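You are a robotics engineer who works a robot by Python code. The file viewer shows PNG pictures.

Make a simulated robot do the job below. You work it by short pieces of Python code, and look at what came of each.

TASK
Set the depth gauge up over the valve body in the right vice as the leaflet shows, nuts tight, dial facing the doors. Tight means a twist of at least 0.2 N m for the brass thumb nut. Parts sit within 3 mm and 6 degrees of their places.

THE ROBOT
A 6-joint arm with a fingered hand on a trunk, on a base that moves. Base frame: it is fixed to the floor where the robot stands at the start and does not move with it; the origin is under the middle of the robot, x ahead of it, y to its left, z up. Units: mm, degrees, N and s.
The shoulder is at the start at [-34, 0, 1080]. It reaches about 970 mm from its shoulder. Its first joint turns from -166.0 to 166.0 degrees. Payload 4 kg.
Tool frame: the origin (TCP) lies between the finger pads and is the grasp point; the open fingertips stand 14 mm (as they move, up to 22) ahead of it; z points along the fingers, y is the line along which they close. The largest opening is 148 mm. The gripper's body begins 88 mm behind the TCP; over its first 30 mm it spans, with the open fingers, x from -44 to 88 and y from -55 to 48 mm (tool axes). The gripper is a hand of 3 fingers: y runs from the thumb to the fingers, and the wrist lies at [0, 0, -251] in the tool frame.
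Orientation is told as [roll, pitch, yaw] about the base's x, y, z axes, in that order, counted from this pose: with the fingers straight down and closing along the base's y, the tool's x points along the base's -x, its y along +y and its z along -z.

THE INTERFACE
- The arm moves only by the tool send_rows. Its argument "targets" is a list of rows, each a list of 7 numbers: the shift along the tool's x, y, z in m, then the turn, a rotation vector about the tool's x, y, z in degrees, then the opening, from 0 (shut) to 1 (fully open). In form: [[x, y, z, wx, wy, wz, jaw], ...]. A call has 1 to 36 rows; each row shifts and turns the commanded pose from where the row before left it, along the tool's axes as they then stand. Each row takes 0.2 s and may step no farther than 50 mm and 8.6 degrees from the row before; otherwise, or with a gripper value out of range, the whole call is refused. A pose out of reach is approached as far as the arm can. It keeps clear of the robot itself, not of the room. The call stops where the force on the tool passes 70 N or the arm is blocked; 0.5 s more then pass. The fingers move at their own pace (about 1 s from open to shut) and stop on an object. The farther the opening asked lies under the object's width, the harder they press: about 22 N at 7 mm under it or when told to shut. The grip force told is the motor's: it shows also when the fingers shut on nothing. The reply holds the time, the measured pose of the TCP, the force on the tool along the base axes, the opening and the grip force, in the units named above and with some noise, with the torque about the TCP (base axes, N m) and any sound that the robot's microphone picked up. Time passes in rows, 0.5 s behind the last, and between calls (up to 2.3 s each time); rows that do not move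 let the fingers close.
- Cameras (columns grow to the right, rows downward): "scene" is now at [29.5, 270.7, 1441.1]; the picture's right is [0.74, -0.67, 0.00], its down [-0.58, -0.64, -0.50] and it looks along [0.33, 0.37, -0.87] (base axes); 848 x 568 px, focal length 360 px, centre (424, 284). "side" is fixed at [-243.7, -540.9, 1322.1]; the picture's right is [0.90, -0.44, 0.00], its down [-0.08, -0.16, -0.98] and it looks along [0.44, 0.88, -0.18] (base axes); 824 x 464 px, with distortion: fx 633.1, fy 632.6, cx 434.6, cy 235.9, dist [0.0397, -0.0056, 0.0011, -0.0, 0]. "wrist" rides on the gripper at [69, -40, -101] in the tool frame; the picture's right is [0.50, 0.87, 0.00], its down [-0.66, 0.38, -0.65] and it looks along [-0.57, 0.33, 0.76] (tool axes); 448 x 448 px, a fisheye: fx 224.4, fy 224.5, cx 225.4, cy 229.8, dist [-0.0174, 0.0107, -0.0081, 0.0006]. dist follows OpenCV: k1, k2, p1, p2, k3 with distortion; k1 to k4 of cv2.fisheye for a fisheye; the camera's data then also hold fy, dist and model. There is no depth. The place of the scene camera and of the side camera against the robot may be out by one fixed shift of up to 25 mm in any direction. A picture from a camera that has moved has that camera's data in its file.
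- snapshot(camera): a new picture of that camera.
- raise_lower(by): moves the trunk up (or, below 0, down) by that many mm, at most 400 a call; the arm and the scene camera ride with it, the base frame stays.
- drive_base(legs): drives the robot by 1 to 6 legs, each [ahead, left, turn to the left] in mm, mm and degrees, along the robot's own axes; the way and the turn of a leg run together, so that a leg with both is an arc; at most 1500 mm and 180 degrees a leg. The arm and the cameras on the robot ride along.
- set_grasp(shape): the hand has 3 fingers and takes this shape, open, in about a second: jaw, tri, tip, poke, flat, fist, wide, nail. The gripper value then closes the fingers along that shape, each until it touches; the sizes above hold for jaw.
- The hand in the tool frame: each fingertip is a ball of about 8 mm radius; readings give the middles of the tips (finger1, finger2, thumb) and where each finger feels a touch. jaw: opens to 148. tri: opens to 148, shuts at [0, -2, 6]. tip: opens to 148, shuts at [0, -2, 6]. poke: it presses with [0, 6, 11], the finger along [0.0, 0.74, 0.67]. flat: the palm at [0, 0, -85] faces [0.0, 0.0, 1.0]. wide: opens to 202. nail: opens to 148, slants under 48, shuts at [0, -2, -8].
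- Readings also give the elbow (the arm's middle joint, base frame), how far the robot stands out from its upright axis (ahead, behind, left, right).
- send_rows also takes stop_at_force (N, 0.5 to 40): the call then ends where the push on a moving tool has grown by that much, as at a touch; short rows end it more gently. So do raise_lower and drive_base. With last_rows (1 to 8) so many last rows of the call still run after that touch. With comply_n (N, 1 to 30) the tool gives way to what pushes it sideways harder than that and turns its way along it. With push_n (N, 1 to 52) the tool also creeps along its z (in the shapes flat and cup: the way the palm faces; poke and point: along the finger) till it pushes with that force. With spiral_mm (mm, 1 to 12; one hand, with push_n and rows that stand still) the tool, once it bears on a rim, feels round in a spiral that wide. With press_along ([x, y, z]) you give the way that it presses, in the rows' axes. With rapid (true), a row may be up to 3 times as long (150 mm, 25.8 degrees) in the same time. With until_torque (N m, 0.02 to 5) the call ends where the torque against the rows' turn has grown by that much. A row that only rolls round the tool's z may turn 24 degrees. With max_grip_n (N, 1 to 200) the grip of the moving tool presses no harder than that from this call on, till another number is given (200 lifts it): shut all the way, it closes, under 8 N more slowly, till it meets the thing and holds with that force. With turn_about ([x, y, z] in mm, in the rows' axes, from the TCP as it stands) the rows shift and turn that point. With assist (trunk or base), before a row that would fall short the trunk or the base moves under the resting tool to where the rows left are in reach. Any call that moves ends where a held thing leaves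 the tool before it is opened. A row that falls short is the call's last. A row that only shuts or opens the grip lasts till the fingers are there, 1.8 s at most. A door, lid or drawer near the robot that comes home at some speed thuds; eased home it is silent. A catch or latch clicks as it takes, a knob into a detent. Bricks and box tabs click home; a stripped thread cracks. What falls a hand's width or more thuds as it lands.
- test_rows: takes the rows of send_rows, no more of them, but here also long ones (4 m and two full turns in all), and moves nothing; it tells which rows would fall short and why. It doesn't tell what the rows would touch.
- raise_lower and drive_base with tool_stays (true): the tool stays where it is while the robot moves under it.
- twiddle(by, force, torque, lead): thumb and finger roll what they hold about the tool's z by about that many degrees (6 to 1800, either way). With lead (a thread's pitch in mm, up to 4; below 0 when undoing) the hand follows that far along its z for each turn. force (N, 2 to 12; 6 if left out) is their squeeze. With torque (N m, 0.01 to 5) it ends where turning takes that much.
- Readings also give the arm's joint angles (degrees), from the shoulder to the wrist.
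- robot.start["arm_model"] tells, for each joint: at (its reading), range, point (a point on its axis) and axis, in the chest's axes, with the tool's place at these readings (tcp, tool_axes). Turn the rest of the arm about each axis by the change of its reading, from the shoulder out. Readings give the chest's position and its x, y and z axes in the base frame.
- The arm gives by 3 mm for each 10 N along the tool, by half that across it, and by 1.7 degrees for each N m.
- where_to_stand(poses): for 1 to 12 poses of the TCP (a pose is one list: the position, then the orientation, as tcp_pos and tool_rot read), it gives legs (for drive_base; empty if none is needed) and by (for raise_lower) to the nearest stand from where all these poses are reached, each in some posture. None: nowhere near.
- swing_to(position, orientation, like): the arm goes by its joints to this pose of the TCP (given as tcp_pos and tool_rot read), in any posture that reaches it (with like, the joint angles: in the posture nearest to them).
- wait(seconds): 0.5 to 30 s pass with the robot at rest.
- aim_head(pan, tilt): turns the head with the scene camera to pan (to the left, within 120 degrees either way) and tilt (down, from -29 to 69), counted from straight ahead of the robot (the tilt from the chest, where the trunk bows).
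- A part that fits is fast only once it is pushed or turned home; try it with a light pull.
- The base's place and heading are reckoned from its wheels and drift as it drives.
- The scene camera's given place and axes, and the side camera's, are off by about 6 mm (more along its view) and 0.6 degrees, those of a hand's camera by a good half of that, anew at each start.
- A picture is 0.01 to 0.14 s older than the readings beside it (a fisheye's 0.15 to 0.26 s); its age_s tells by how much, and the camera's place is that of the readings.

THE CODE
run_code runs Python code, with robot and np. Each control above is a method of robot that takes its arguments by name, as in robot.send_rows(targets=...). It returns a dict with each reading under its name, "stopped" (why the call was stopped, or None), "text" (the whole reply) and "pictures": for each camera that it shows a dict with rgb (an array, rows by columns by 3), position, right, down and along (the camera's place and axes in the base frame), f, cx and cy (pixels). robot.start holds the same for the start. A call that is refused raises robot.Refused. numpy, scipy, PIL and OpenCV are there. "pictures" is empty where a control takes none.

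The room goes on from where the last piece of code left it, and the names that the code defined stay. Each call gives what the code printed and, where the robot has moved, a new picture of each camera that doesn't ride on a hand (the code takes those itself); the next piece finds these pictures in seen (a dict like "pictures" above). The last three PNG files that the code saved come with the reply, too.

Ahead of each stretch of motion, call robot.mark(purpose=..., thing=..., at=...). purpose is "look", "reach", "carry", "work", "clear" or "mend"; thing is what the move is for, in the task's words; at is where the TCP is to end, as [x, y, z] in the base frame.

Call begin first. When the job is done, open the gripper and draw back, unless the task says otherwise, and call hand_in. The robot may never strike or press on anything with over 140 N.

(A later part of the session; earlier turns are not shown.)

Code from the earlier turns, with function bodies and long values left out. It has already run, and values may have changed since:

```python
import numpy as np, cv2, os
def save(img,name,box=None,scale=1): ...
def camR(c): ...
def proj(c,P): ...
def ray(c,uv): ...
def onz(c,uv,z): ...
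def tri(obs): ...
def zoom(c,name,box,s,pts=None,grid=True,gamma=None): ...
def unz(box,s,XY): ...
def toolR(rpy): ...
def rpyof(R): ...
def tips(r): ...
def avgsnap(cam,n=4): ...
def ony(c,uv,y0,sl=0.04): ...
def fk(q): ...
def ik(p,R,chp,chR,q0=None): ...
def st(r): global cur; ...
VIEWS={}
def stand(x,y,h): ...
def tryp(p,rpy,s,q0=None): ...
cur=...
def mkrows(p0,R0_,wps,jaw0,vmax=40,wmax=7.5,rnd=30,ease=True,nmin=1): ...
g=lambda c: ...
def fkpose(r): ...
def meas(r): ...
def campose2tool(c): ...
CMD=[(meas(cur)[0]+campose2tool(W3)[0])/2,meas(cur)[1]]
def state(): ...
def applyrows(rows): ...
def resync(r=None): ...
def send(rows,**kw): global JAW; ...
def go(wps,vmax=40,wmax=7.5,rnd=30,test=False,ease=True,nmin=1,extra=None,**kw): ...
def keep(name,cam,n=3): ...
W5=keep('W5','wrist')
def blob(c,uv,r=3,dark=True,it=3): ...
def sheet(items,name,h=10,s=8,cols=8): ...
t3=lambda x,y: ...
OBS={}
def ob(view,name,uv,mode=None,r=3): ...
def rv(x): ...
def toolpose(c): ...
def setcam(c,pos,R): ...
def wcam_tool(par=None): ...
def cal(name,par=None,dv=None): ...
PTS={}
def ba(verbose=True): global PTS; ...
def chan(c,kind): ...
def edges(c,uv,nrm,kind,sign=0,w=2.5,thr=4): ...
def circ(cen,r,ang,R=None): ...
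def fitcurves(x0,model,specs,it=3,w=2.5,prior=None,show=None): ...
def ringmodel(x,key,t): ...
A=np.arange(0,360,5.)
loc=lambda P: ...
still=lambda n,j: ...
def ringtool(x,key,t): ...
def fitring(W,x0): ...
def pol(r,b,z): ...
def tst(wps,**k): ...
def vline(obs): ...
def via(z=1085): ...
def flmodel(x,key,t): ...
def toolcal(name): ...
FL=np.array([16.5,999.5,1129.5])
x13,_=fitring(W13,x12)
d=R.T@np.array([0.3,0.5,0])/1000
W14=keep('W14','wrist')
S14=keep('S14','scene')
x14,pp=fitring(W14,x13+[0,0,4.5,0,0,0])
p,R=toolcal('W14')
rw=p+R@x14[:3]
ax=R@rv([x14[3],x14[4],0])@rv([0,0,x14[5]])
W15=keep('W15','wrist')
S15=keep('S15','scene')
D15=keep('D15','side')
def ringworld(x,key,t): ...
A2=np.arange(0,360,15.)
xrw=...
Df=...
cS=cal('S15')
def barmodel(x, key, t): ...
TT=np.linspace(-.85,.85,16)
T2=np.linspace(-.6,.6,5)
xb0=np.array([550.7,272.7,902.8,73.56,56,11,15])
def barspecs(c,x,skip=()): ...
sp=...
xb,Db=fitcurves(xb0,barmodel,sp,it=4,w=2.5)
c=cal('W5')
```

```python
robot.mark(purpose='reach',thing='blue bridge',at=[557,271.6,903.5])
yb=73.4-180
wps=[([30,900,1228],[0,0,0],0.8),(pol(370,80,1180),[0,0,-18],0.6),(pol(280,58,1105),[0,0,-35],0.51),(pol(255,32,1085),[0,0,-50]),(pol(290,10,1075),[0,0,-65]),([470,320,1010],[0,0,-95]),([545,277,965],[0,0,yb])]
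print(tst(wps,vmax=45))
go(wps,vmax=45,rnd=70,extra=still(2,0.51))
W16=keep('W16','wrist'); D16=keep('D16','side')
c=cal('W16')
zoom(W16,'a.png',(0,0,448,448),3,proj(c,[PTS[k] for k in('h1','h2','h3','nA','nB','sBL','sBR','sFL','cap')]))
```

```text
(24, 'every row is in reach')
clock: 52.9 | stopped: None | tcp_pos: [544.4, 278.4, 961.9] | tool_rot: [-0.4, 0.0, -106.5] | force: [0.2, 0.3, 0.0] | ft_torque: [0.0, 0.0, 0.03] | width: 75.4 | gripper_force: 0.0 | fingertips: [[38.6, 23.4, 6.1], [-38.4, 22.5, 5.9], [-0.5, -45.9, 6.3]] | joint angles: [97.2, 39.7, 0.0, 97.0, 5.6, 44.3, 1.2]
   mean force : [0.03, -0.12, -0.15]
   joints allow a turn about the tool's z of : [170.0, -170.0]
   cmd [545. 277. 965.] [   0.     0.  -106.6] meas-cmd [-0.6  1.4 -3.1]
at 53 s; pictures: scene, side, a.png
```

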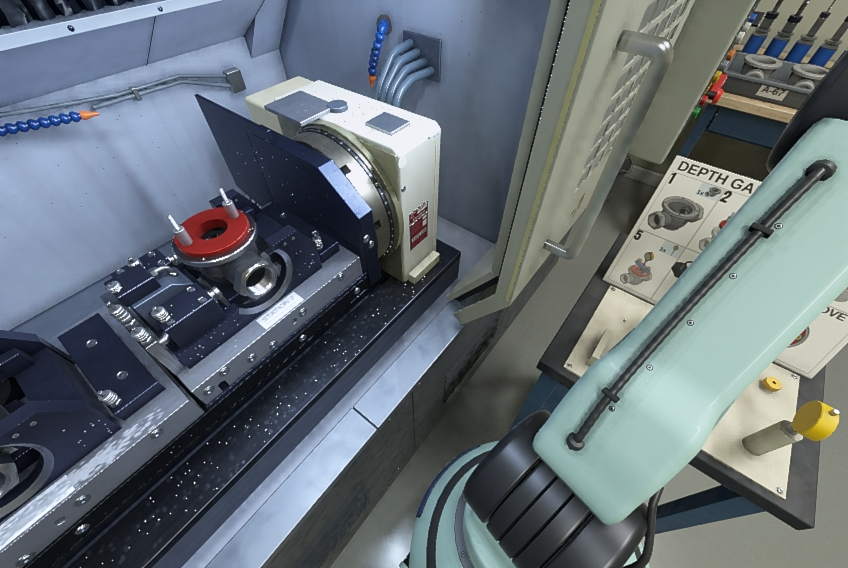

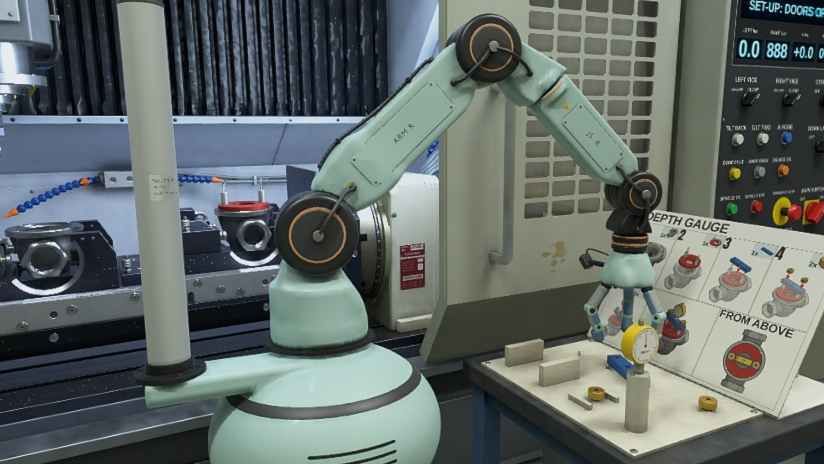

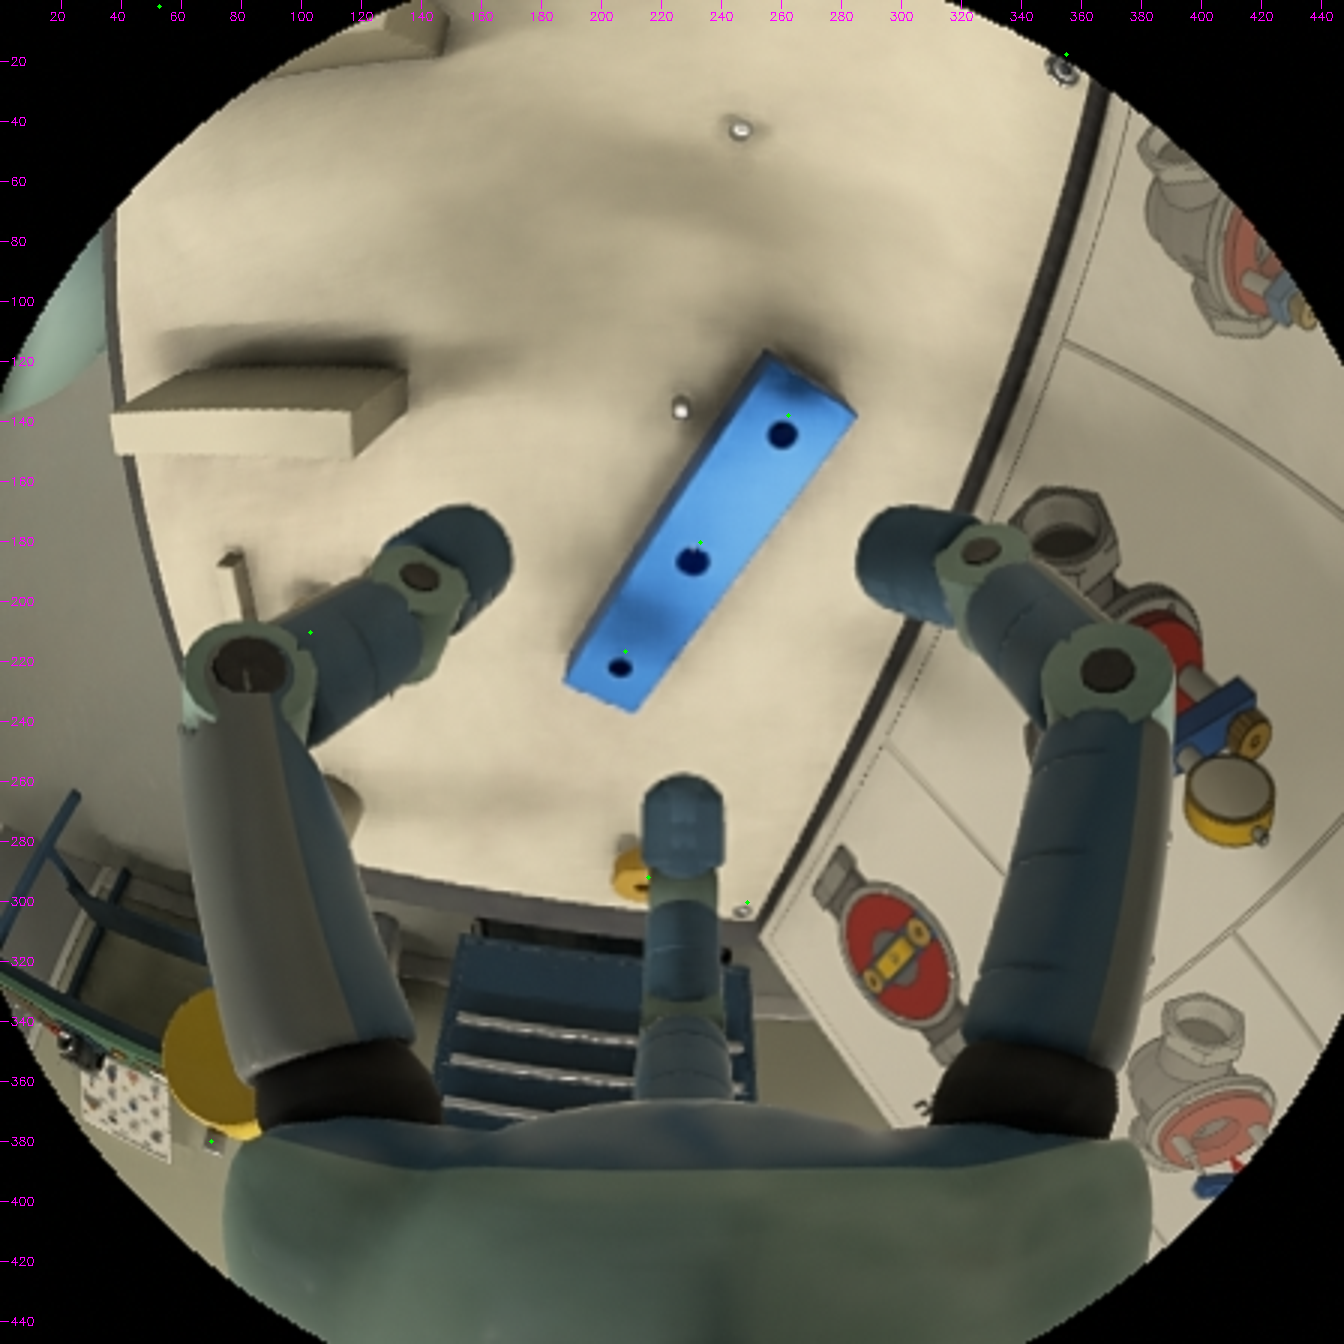

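```python
for k,p in dict(h1=(260.3,144.5),h2=(230.5,186.6),h3=(206.3,221.8)).items(): ob('W16',k,p,'b',7 if k!='h3' else 6)
ob('W16','sBL',(353.8,23.0)); ob('W16','sBR',(247.3,303.3))
for k,p in dict(h1=(130.8,260.7),h2=(100,239),nA=(72.5,117.3)).items(): ob('W7b',k,p,'b' if k[0]=='h' else 'r',4.5)
for k,p in dict(v1=(234,56.5),v3=(313.8,109.7)).items(): pass
sheet([(v+' '+k,VIEWS[v],uv) for (v,k),uv in OBS.items() if v in('W16','W7b')],'a.png',h=10,s=10,cols=4)
ba()
```

```text
W4 nA(-0.1,0.0) nB(0.1,-0.2) h3(-0.0,0.1) h2(0.1,-0.0) h1(0.0,0.1) sFR(0.1,-0.2) sBR(-0.1,0.0) sBL(-0.2,-0.4) cap(-0.0,0.1) tF(0.0,0.1)
W5 nA(-0.1,0.0) h3(0.1,-0.0) h2(0.1,-0.1) h1(0.1,0.1) sFR(-0.1,0.2) sFL(-0.2,0.2) sBL(-0.0,0.2) cap(-0.1,-0.3) tF(-0.0,0.5) tN(-0.3,-0.0)
W6 nA(0.0,-0.1) nB(-0.1,0.0) h2(-0.1,-0.0) h1(0.2,0.1) sFL(0.1,-0.1) sBL(-0.1,0.1) sBR(-0.2,0.2) tF(0.1,-0.4) tN(0.1,0.0)
S0 nA(-0.2,0.0) nB(-0.1,-0.1) h1(0.1,0.1) h2(0.1,0.0) h3(0.1,0.1) tN(0.0,0.0) tF(0.3,0.0) cap(-0.1,-0.2) d0(0.1,-0.1) d1(-0.1,0.1) d2(0.0,-0.0) d3(-0.0,0.1) b1(-0.0,0.0) b2(0.1,-0.0) b3(-0.1,0.0) b4(0.0,-0.0) b5(-0.0,0.0)
D3 nA(0.0,-0.1) nB(0.0,-0.0) h1(-0.0,0.4) h2(-0.0,-0.2) tN(-0.2,-0.1) tF(-0.1,0.1) cap(0.2,-0.0) b1(0.0,0.0) b2(-0.1,-0.1) b3(0.1,0.0) b4(-0.1,-0.0) b5(0.1,0.0)
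S2 nA(0.0,0.1) nB(0.1,-0.1) h1(-0.1,-0.0) h2(0.1,-0.1) h3(-0.1,0.0)
S3 h1(0.0,-0.0) h2(-0.1,-0.1) h3(0.1,0.1) d0(-0.0,0.1) d1(0.0,-0.0) d2(-0.0,0.1) d3(0.1,-0.2) v1(-0.2,0.1) v2(-0.1,-0.2) v3(-0.1,-0.0) v4(0.3,0.2)
S1 d0(-0.0,0.1) d1(0.2,-0.1) d2(0.0,-0.1) d3(-0.1,0.0)
W10 v2(-0.4,0.2) v1(-0.3,0.3) v3(-0.1,-0.1) v4(0.5,0.1) v7(0.2,-0.1)
W11 v1(0.0,-0.1) v3(-0.0,0.1) v4(-0.1,-0.0) v7(-0.1,0.1) v2(0.2,-0.2)
W16 h1(-0.1,0.1) h2(0.1,-0.1) h3(-0.0,-0.1) sBL(-0.0,-0.1) sBR(-0.1,-0.3)
W7b h1(0.1,0.0) h2(-0.1,-0.1) nA(-0.0,0.1)
wt [ 2.22 -2.39  0.21] +- [0.65 0.63 2.47]
wr [0.11 0.22 0.11] +- [0.12 0.12 0.13]
st [1.7  0.6  3.42] +- [1.59 2.72 3.54]
sr [ 0.16 -0.3   0.2 ] +- [0.15 0.13 0.1 ]
sh [14.94 -0.22  6.02] +- [1.97 2.23 4.78]
dt [ 1.4  -3.08  4.43] +- [3.16 2.18 4.25]
dr [ 0.17  0.1  -0.09] +- [0.19 0.16 0.15]
fr [4.31 5.19 0.82] +- [2.15 1.76 0.13]
b1 [-144.01  852.36  978.26] +- [1.85 4.31 3.97]
b2 [-109.14  854.64  990.89] +- [1.73 4.42 3.97]
b3 [-63.52 856.97 970.98] +- [1.59 4.43 4.03]
b4 [-22.52 860.32 959.21] +- [1.5  4.45 4.07]
b5 [156.94 870.08 990.19] +- [1.56 4.72 4.  ]
cap [ 421.56  112.01 1052.66] +- [0.69 0.59 2.59]
d0 [ -29.52 1041.62 1127.48] +- [1.22 5.79 4.38]
d1 [  54.2  1047.4  1127.12] +- [1.57 5.72 4.36]
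d2 [  58.43  964.08 1126.46] +- [1.46 4.89 4.15]
d3 [ -25.52  957.86 1126.86] +- [1.14 4.94 4.17]
h1 [561.06 311.25 902.9 ] +- [0.53 0.49 2.64]
h2 [548.71 270.07 902.92] +- [0.48 0.48 2.62]
h3 [536.18 228.99 903.12] +- [0.48 0.5  2.61]
nA [432.34 213.56 903.45] +- [0.48 0.45 2.58]
nB [567.48 113.4  903.77] +- [0.65 0.64 2.63]
sBL [604.38 437.8  888.96] +- [1.52 1.35 3.42]
sBR [623.97  78.63 888.68] +- [1.09 1.19 2.83]
sFL [353.38 422.51 889.62] +- [0.83 5.31 9.96]
sFR [373.93  63.72 886.4 ] +- [0.92 1.2  3.96]
tF [461.73 349.43 990.41] +- [0.85 0.69 2.69]
tN [375.79 344.81 990.85] +- [0.64 0.7  2.71]
v1 [ -68.56  944.92 1100.13] +- [0.75 0.78 3.03]
v2 [ -66.7   910.98 1099.94] +- [0.74 0.73 2.95]
v3 [ -73.79 1039.27 1099.2 ] +- [0.85 1.61 3.48]
v4 [ -75.66 1072.89 1098.53] +- [0.91 2.23 3.79]
v7 [-105.88 1013.84 1153.8 ] +- [1.04 1.38 3.2 ]
at 53 s; pictures: a.png
```

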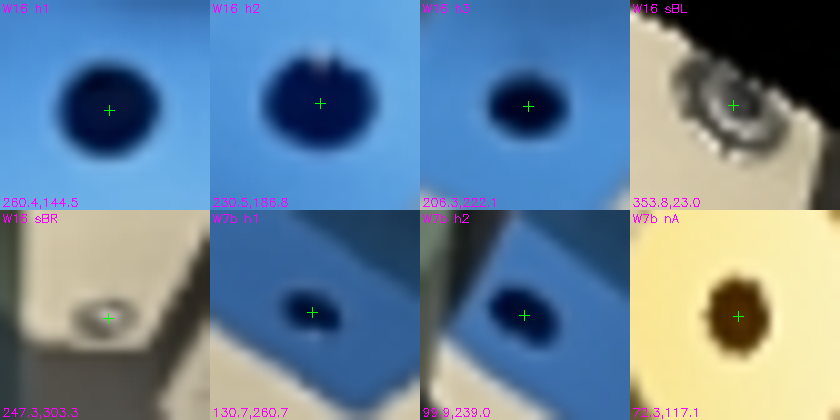

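```python
sp=[]
xb0=np.array([548.7,270.1,902.9,73.2,58,13,14.3])
for v in('W4','W5','W16','S0','S2'): sp+=barspecs(cal(v),xb0)
xb,Db=fitcurves(xb0,barmodel,sp,it=4,w=2.5)
xb2,Db=fitcurves(xb0,barmodel,sp,it=4,w=2.5,prior=lambda x:(x[2]-902.9)/.02)
def off(name): return toolcal(name)[0]-VIEWS[name]['cmd'][0]
o=off('W16'); print(o)
yb=73.2-180; Rb=toolR([0,0,yb])
tg=np.array([548.7,270.1,904.5])+6*Rb[:,1]; print(tg)
go([(np.r_[tg[:2],935]-o,[0.3,0,yb]),(tg-o,None)],vmax=16,rnd=15,extra=still(2,0.51))
W17=keep('W17','wrist'); D17=keep('D17','side')
c=cal('W17'); print(toolcal('W17')[0],tips(cur))
zoom(W17,'a.png',(110,90,350,300),5.5,np.vstack([proj(c,[PTS[k] for k in('h1','h2','h3')]),proj(wcam_tool(),cur['fingertips'])]))
```

```text
fit [549.23 270.62 902.    73.2   57.38  12.95  13.32] +- [0.11 0.1  0.18 0.07 0.1  0.04 0.18] ['16:0.33', '16:0.10', '16:0.10', '5:0.24', '5:0.16', '5:0.94', '16:0.11', '16:0.13', '16:0.02', '5:0.02', '5:0.19', '5:0.10', '16:0.06', '16:0.11', '2:1.56', '16:0.08', '16:0.06', '16:0.06', '5:0.00', '5:0.40', '5:0.09', '16:0.10', '16:0.06', '16:0.18', '5:0.08', '5:1.02', '5:0.57']
fit [548.75 270.41 902.89  73.19  57.31  12.88  13.71] +- [0.05 0.09 0.02 0.07 0.09 0.04 0.16] ['16:0.35', '16:0.15', '16:0.10', '5:0.10', '5:0.11', '5:1.01', '16:0.10', '16:0.05', '16:0.00', '5:0.00', '5:0.29', '5:0.19', '16:0.15', '16:0.20', '5:1.02', '16:0.20', '16:0.10', '16:0.20', '5:0.10', '5:0.59', '5:0.09', '16:0.10', '16:0.10', '16:0.20', '5:0.10', '5:1.09', '5:0.51']
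[-0.21  1.3  -3.08]
[554.44 268.37 904.5 ]
clock: 54.4 | stopped: None | tcp_pos: [553.8, 269.0, 905.1] | tool_rot: [-0.6, 0.1, -106.9] | force: [0.4, 0.1, -0.7] | ft_torque: [-0.02, 0.02, 0.05] | width: 75.5 | gripper_force: 0.0 | fingertips: [[38.6, 23.4, 6.1], [-38.4, 22.5, 5.9], [-0.5, -45.9, 6.3]] | joint angles: [97.6, 46.9, 0.0, 94.7, 6.1, 39.5, 0.6]
   mean force : [-0.02, 0.02, -0.2]
   joints allow a turn about the tool's z of : [170.0, -170.0]
   cmd [554.65 267.06 907.58] [   0.3    0.  -106.8] meas-cmd [-0.85  1.94 -2.48]
[553.35 268.36 904.83] [[587.35 299.16 898.82]
 [564.11 225.75 898.9 ]
 [509.68 281.89 899.28]]
at 54 s; pictures: scene, side, a.png
```

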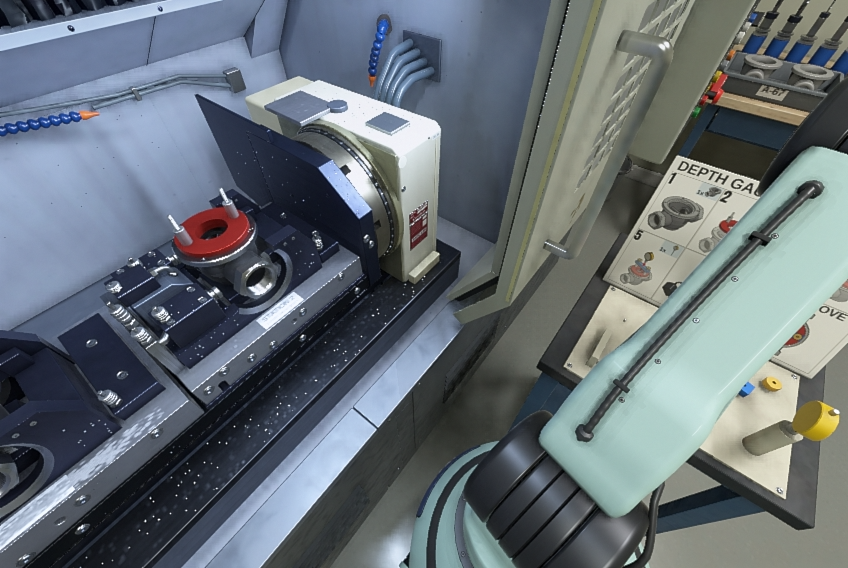

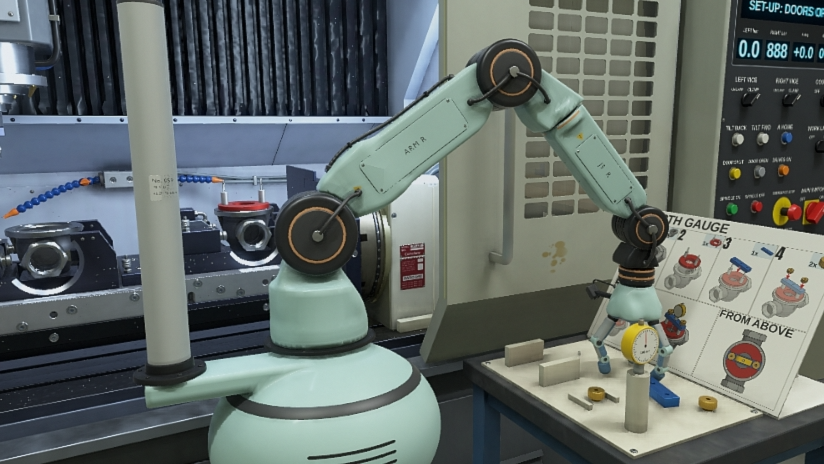

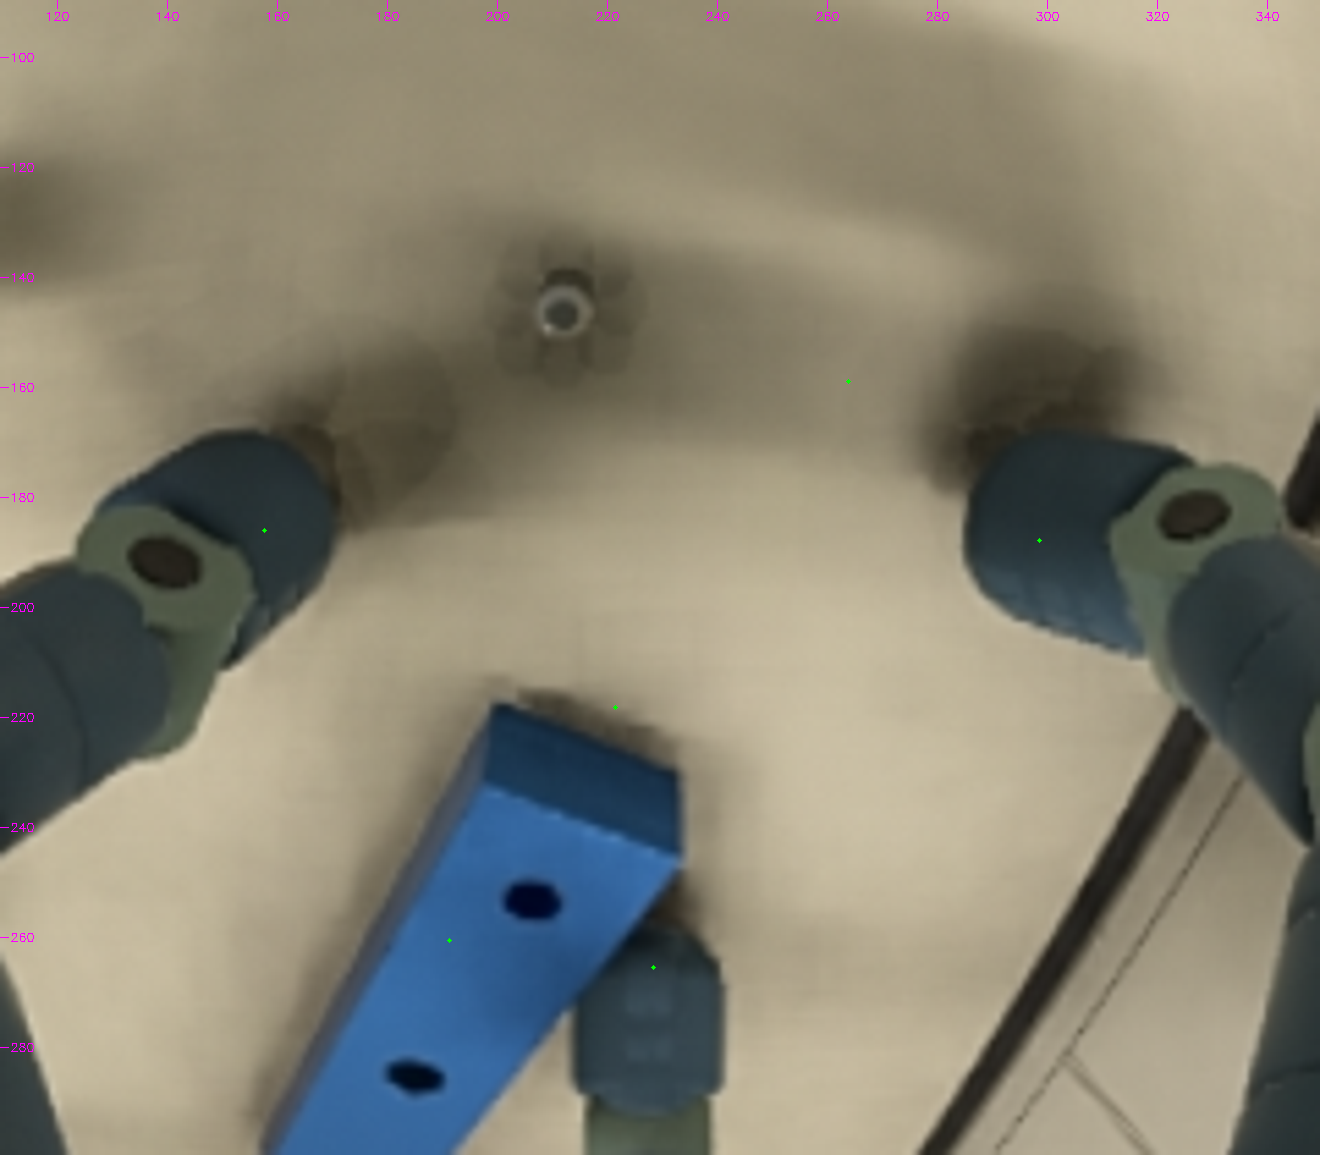

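```python
print(cur['text'])
W17=keep('W17','wrist'); S17=keep('S17','scene'); D17=keep('D17','side')
c=cal('W17')
hs=[blob(W17,p,7,'b') for p in[(206.3,253.4),(185,285.4)]]
print([onz(c,h,902.9) for h in hs])
save(W17['rgb'],'a.png',None,3)
zoom(D17,'b.png',(570,300,730,440),8)
zoom(S17,'c.png',(700,340,848,480),8)
```

```text
clock: 54.4
tcp_pos: [553.8, 269.0, 905.1]
tool_rot: [-0.6, 0.1, -106.9]
force: [0.4, 0.1, -0.7]
mean force: [-0.02, 0.02, -0.2]
ft_torque: [-0.02, 0.02, 0.05]
width: 75.5
gripper_force: 0.0
shape: jaw
fingertips: [[38.6, 23.4, 6.1], [-38.4, 22.5, 5.9], [-0.5, -45.9, 6.3]]
joint angles: [97.6, 46.9, 0.0, 94.7, 6.1, 39.5, 0.6]
elbow: [317.7, 334.0, 1398.8]
joints allow a turn about the tool's z of: [170.0, -170.0]
trunk travel left (down, up): [-318.0, -1.0]
robot x, y, heading: [18.8, 381.9, 86.2]
stands out: [260.0, 260.0, 354.0, 597.0]
chest position: [19.8, 346.0, 1170.7]
chest axes: [[0.0683, 0.9955, -0.0656], [-0.9977, 0.0684, 0.0], [0.0044, 0.0655, 0.9978]]
head pan, tilt: [-45.0, 50.1]
[array([545.3 , 238.55, 902.9 ]), array([534.73, 196.8 , 902.9 ])]
at 54 s; pictures: a.png, b.png, c.png
```

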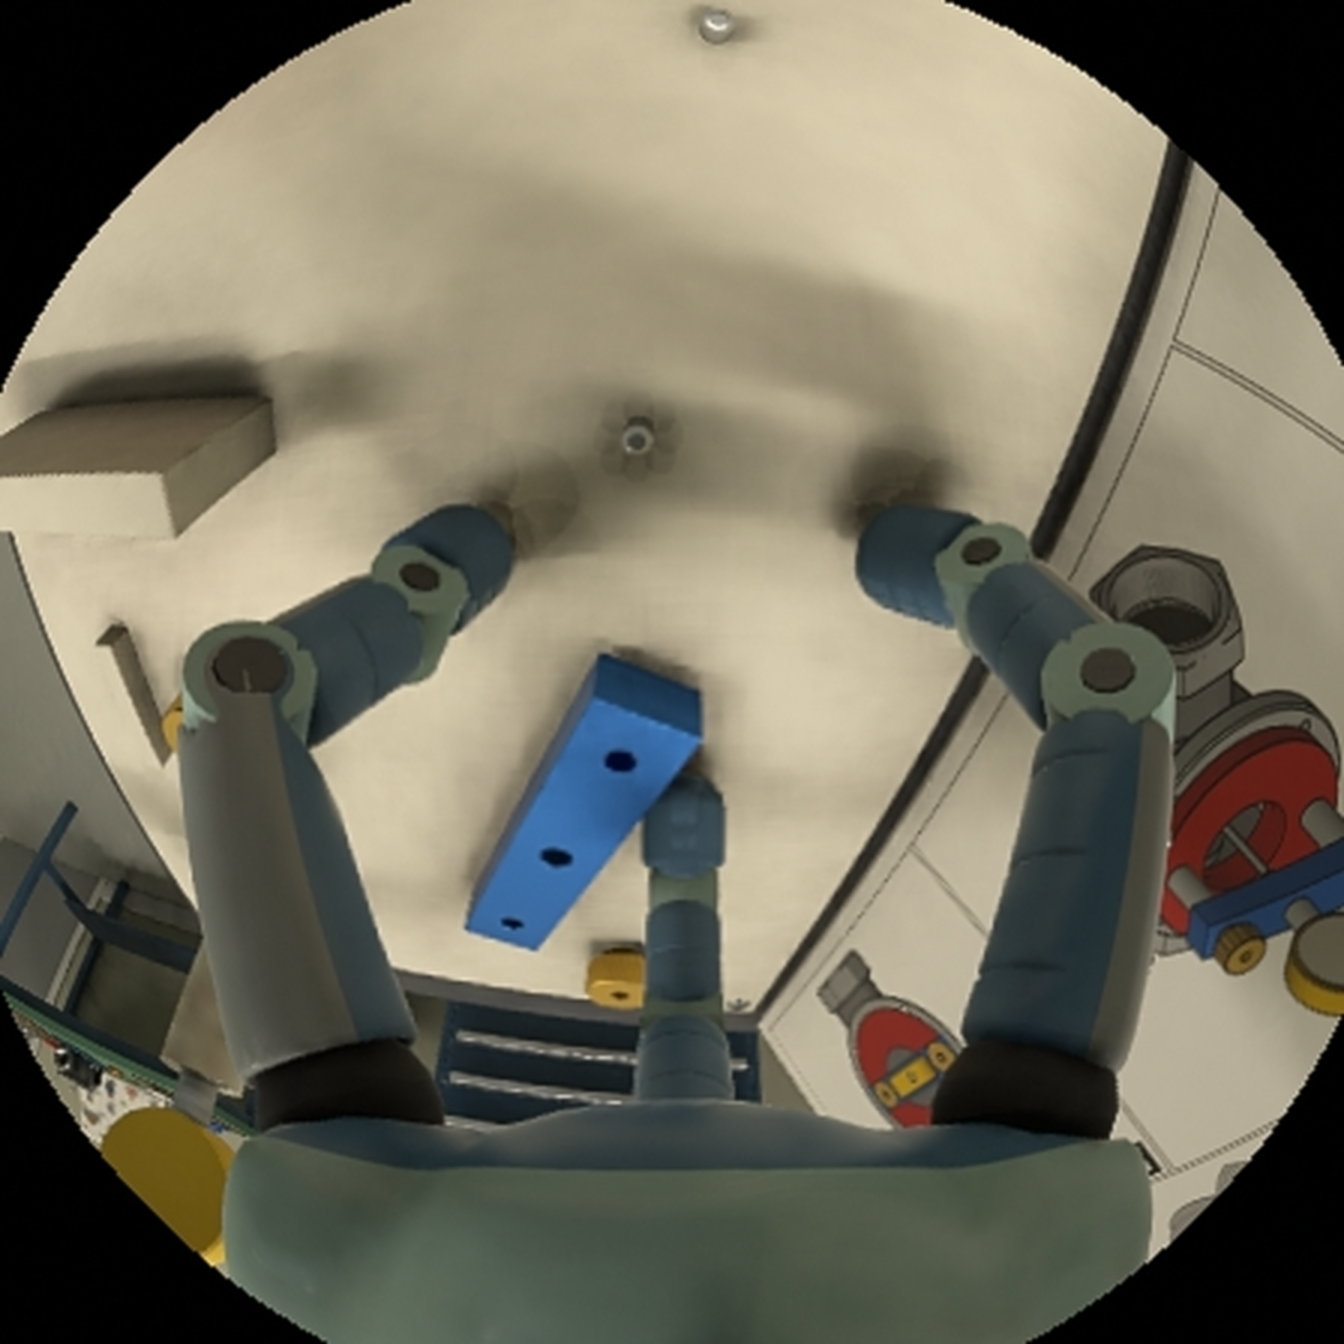

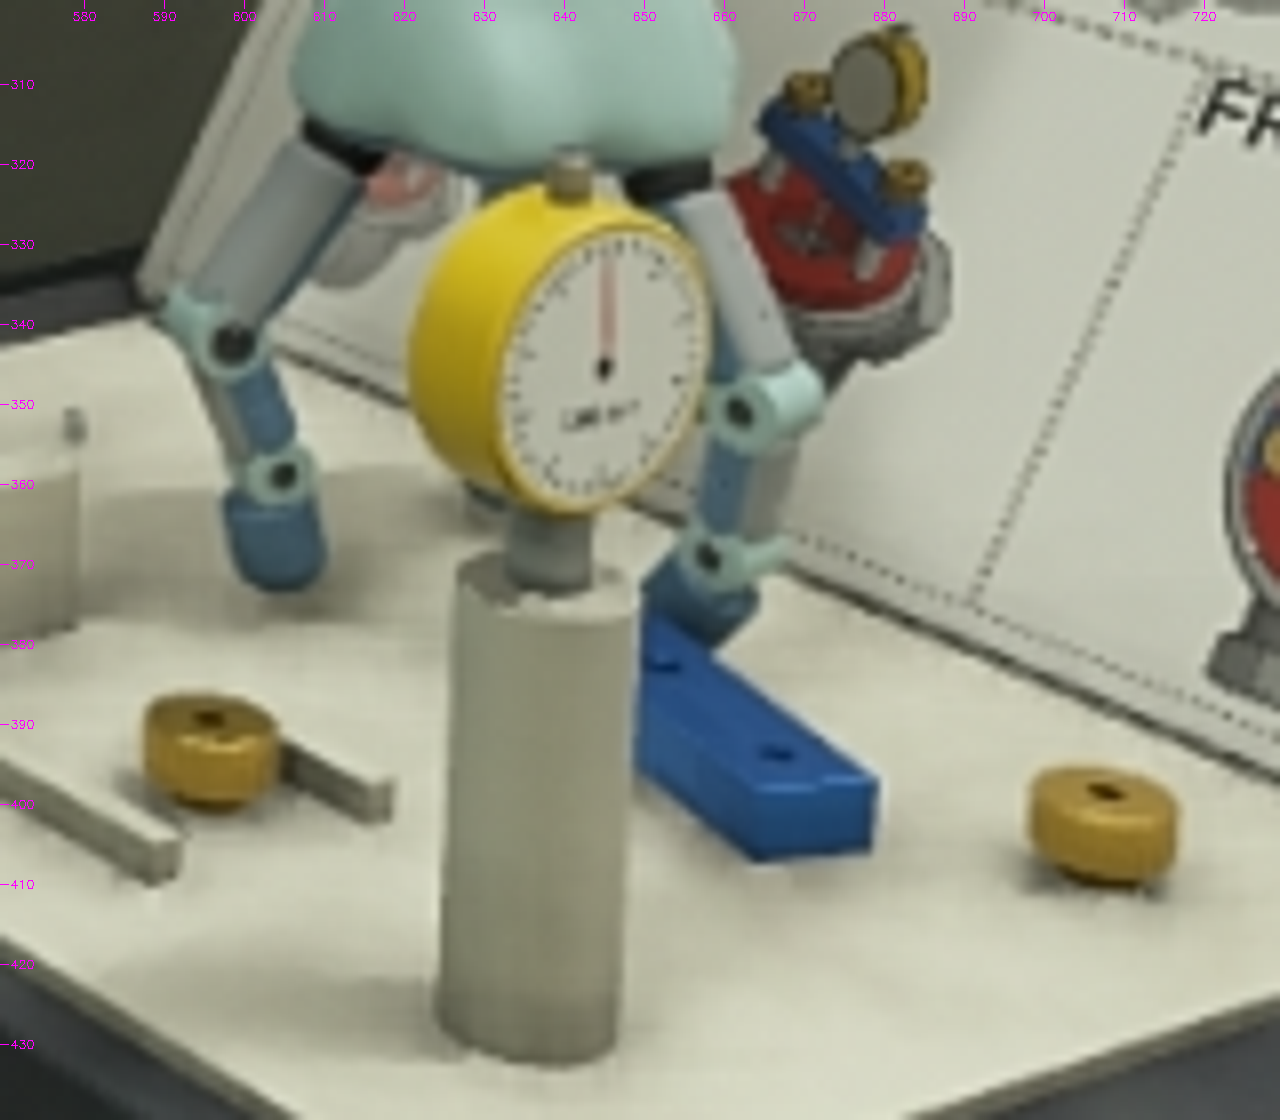

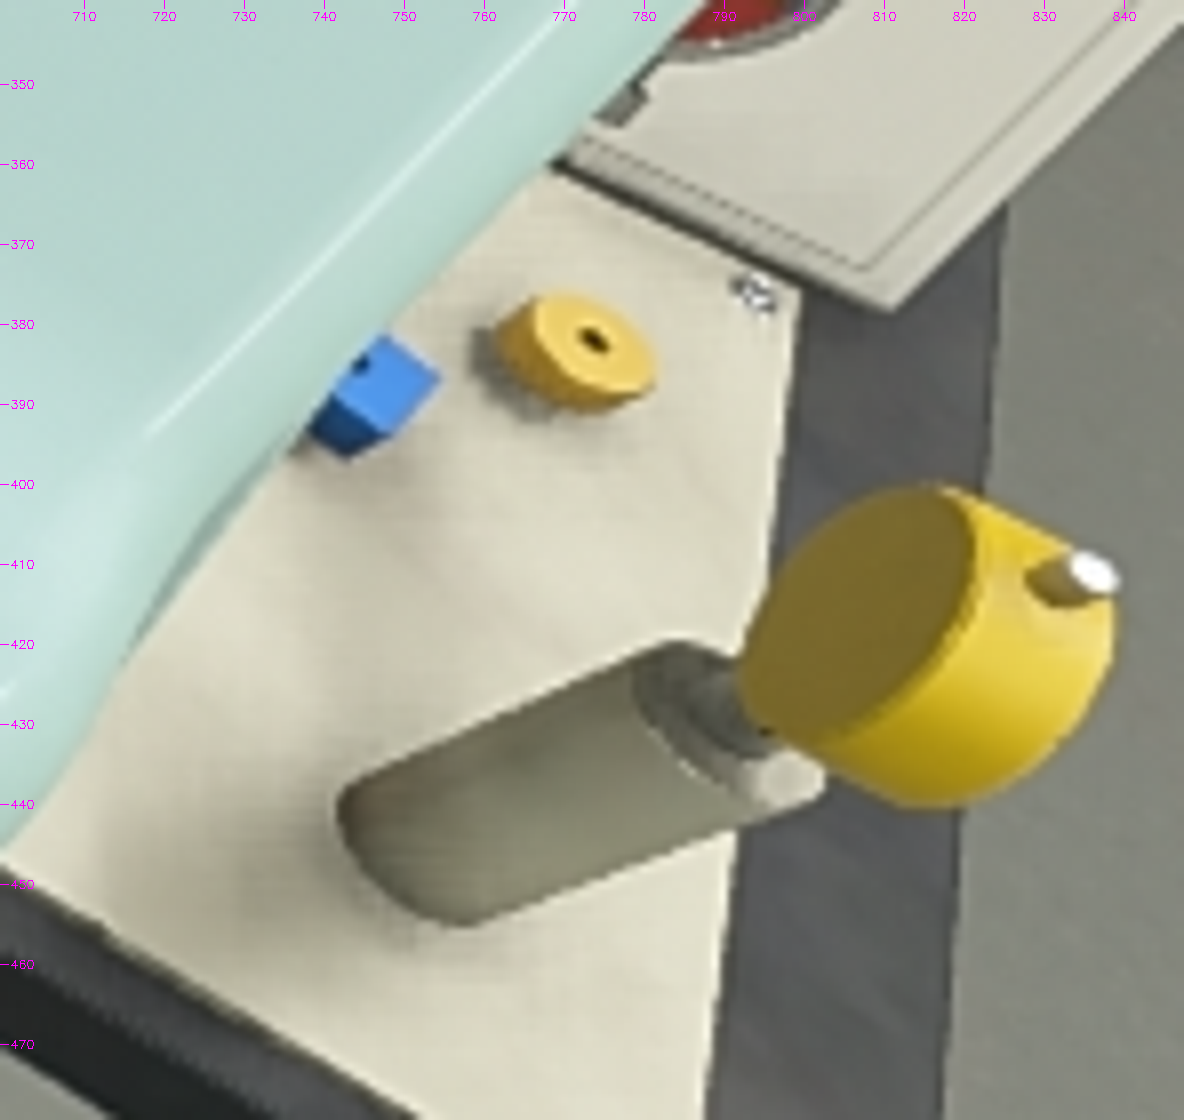

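```python
h3n=onz(c,blob(W17,(170.3,307.3),4.5,'b'),902.9); print(h3n,proj(cal('D17'),[h3n]),blob(D17,(666.5,393.6),2.6,'b'))
hh=[onz(c,h,902.9) for h in hs]+[h3n]
bc=np.mean(hh,0); d=hh[0]-hh[2]; yaw=np.degrees(np.arctan2(d[1],d[0])); print(bc,yaw)
o=off('W17'); yb=yaw-180; Rb=toolR([0,0,yb])
tg=np.r_[bc[:2],904.3]+6*Rb[:,1]; print(tg,o)
robot.mark(purpose='mend',thing='blue bridge',at=[float(v) for v in tg])
p0=CMD[0]; t=tg-o
go([(p0+0.2*(t-p0)+3*Rb[:,1]+[0,0,7],[0.6,0,yb+0.2]),(p0+0.8*(t-p0)+1*Rb[:,1]+[0,0,7],None),(t,None)],vmax=20,rnd=12,extra=still(1,0.51))
W18=keep('W18','wrist')
c=cal('W18'); print(toolcal('W18')[0],tips(cur))
zoom(W18,'a.png',(110,90,350,300),5.5,np.vstack([proj(c,hh),proj(wcam_tool(),cur['fingertips'])]))
```

```text
[524.   154.88 902.9 ] [[666.29 393.64]] (np.float64(666.6655172503448), np.float64(393.74482759172406))
[534.68 196.75 902.9 ] 75.71186912814768
[540.49 195.26 904.3 ] [-1.3   1.29 -2.75]
clock: 55.9 | stopped: None | tcp_pos: [539.9, 195.5, 904.3] | tool_rot: [0.3, 0.3, -103.8] | force: [0.1, 0.3, -0.1] | ft_torque: [0.01, 0.02, -0.03] | width: 75.5 | gripper_force: 0.1 | fingertips: [[38.6, 23.4, 6.1], [-38.4, 22.5, 5.9], [-0.5, -45.9, 6.3]] | joint angles: [105.3, 47.8, 0.0, 93.7, 6.2, 39.3, -10.1]
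   joints allow a turn about the tool's z of : [180.0, -160.0]
   cmd [541.79 193.97 907.05] [   0.6     0.   -104.09] meas-cmd [-1.89  1.53 -2.75]
[540.53 195.56 904.22] [[571.87 227.43 898.52]
 [552.63 152.86 898.32]
 [495.25 205.99 897.76]]
at 56 s; pictures: scene, side, a.png
```

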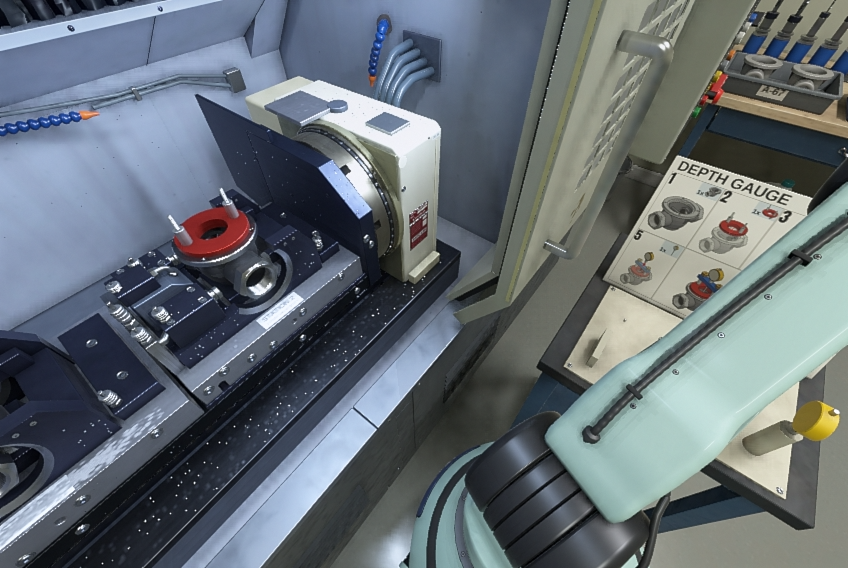

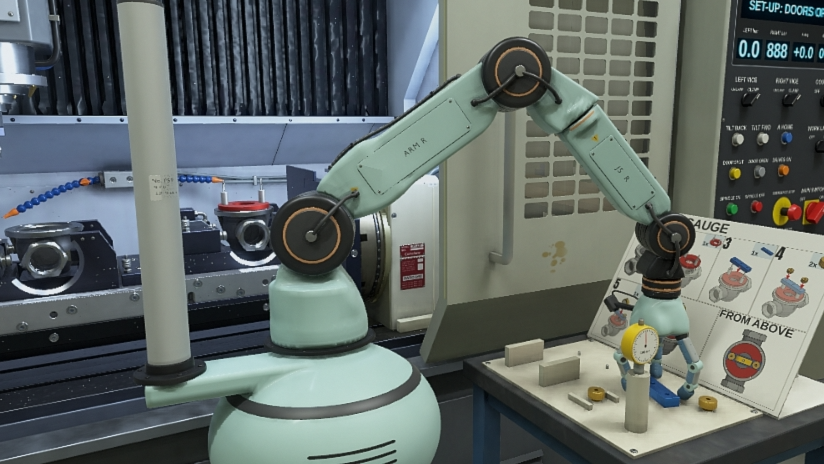

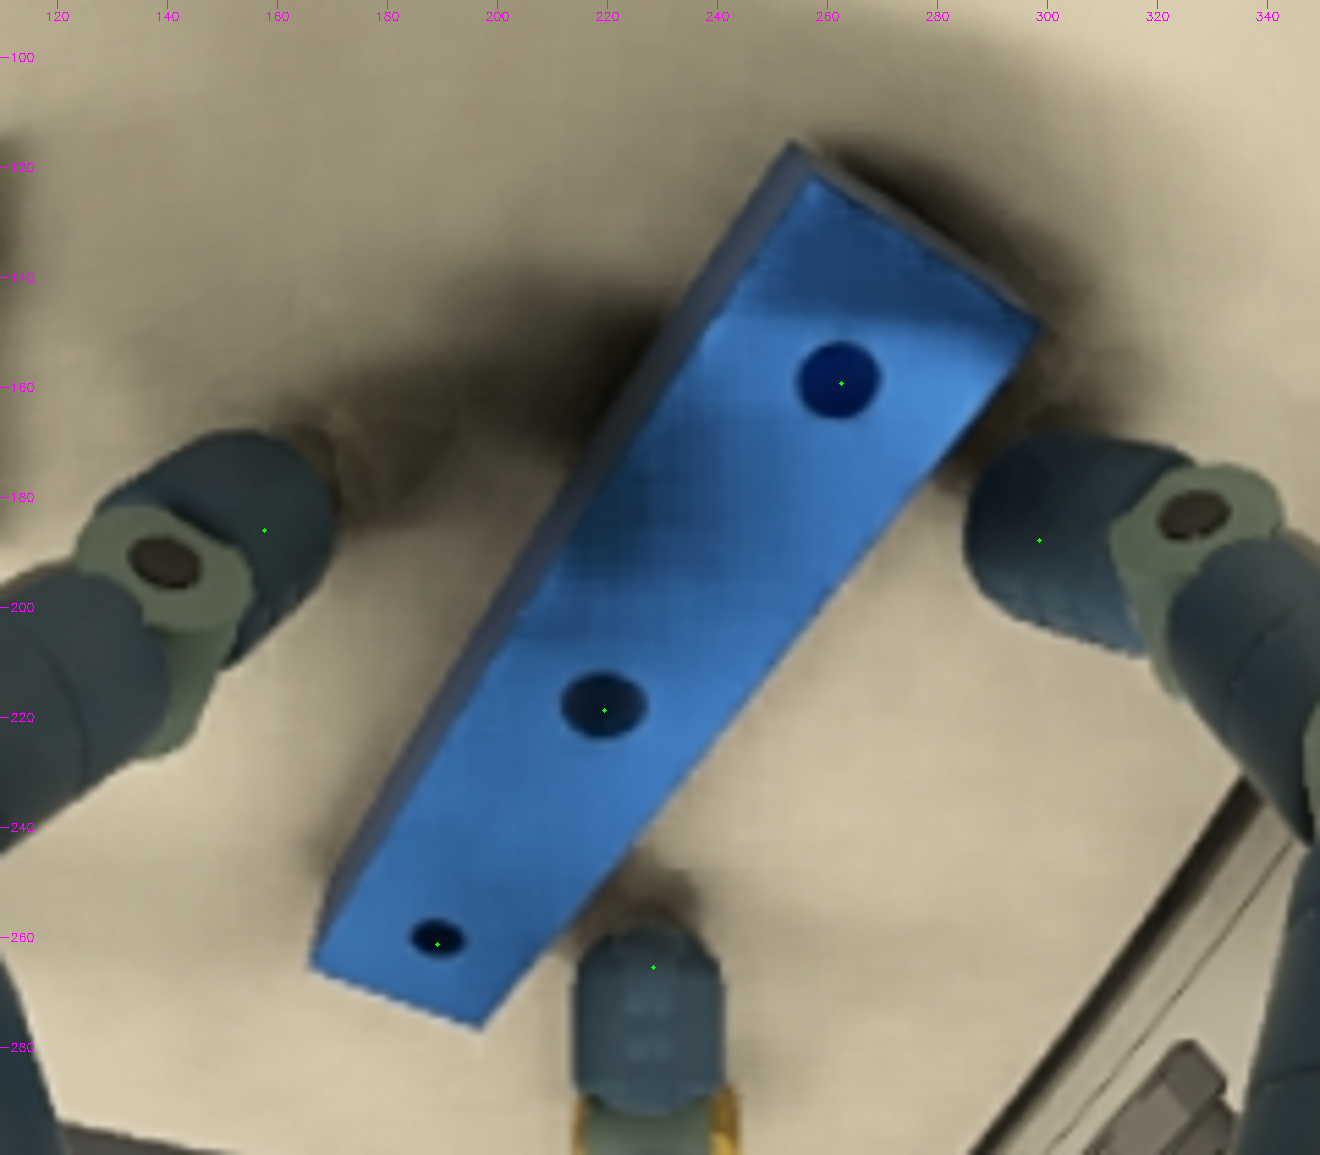

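```python
robot.mark(purpose='reach',thing='blue bridge',at=[540.5,195.5,904])
send([[0,0,0.0005,0,0,0,0.40]]+still(1,0.32)+still(1,0.25)+still(3,0.14))
W19=keep('W19','wrist'); D19=keep('D19','side')
ft=np.array(cur['fingertips']); print(np.hypot(ft[:,0],ft[:,1]))
zoom(W19,'a.png',(110,90,350,300),5.5,proj(wcam_tool(),cur['fingertips']))
```

```text
clock: 58.3 | stopped: None | tcp_pos: [542.3, 194.4, 904.3] | tool_rot: [0.2, 0.2, -103.9] | force: [0.2, -0.1, 1.0] | ft_torque: [0.02, 0.04, -0.01] | width: 34.8 | gripper_force: 22.4 | fingertips: [[5.8, 10.5, -0.2], [-7.3, 11.2, -0.1], [1.1, -24.2, 3.8]] | joint angles: [105.3, 48.0, 0.0, 93.6, 6.1, 39.4, -10.1]
   mean force : [0.08, 0.17, 0.45]
   touch : [[4.4, 6.1, 3.1], [-4.9, 6.1, 3.1], [0.2, -20.0, 3.7]]
   joints allow a turn about the tool's z of : [180.0, -160.0]
   cmd [541.79 193.97 906.55] [   0.6     0.   -104.09] meas-cmd [ 0.51  0.43 -2.25]
[12.   13.37 24.22]
at 58 s; pictures: scene, side, a.png
```

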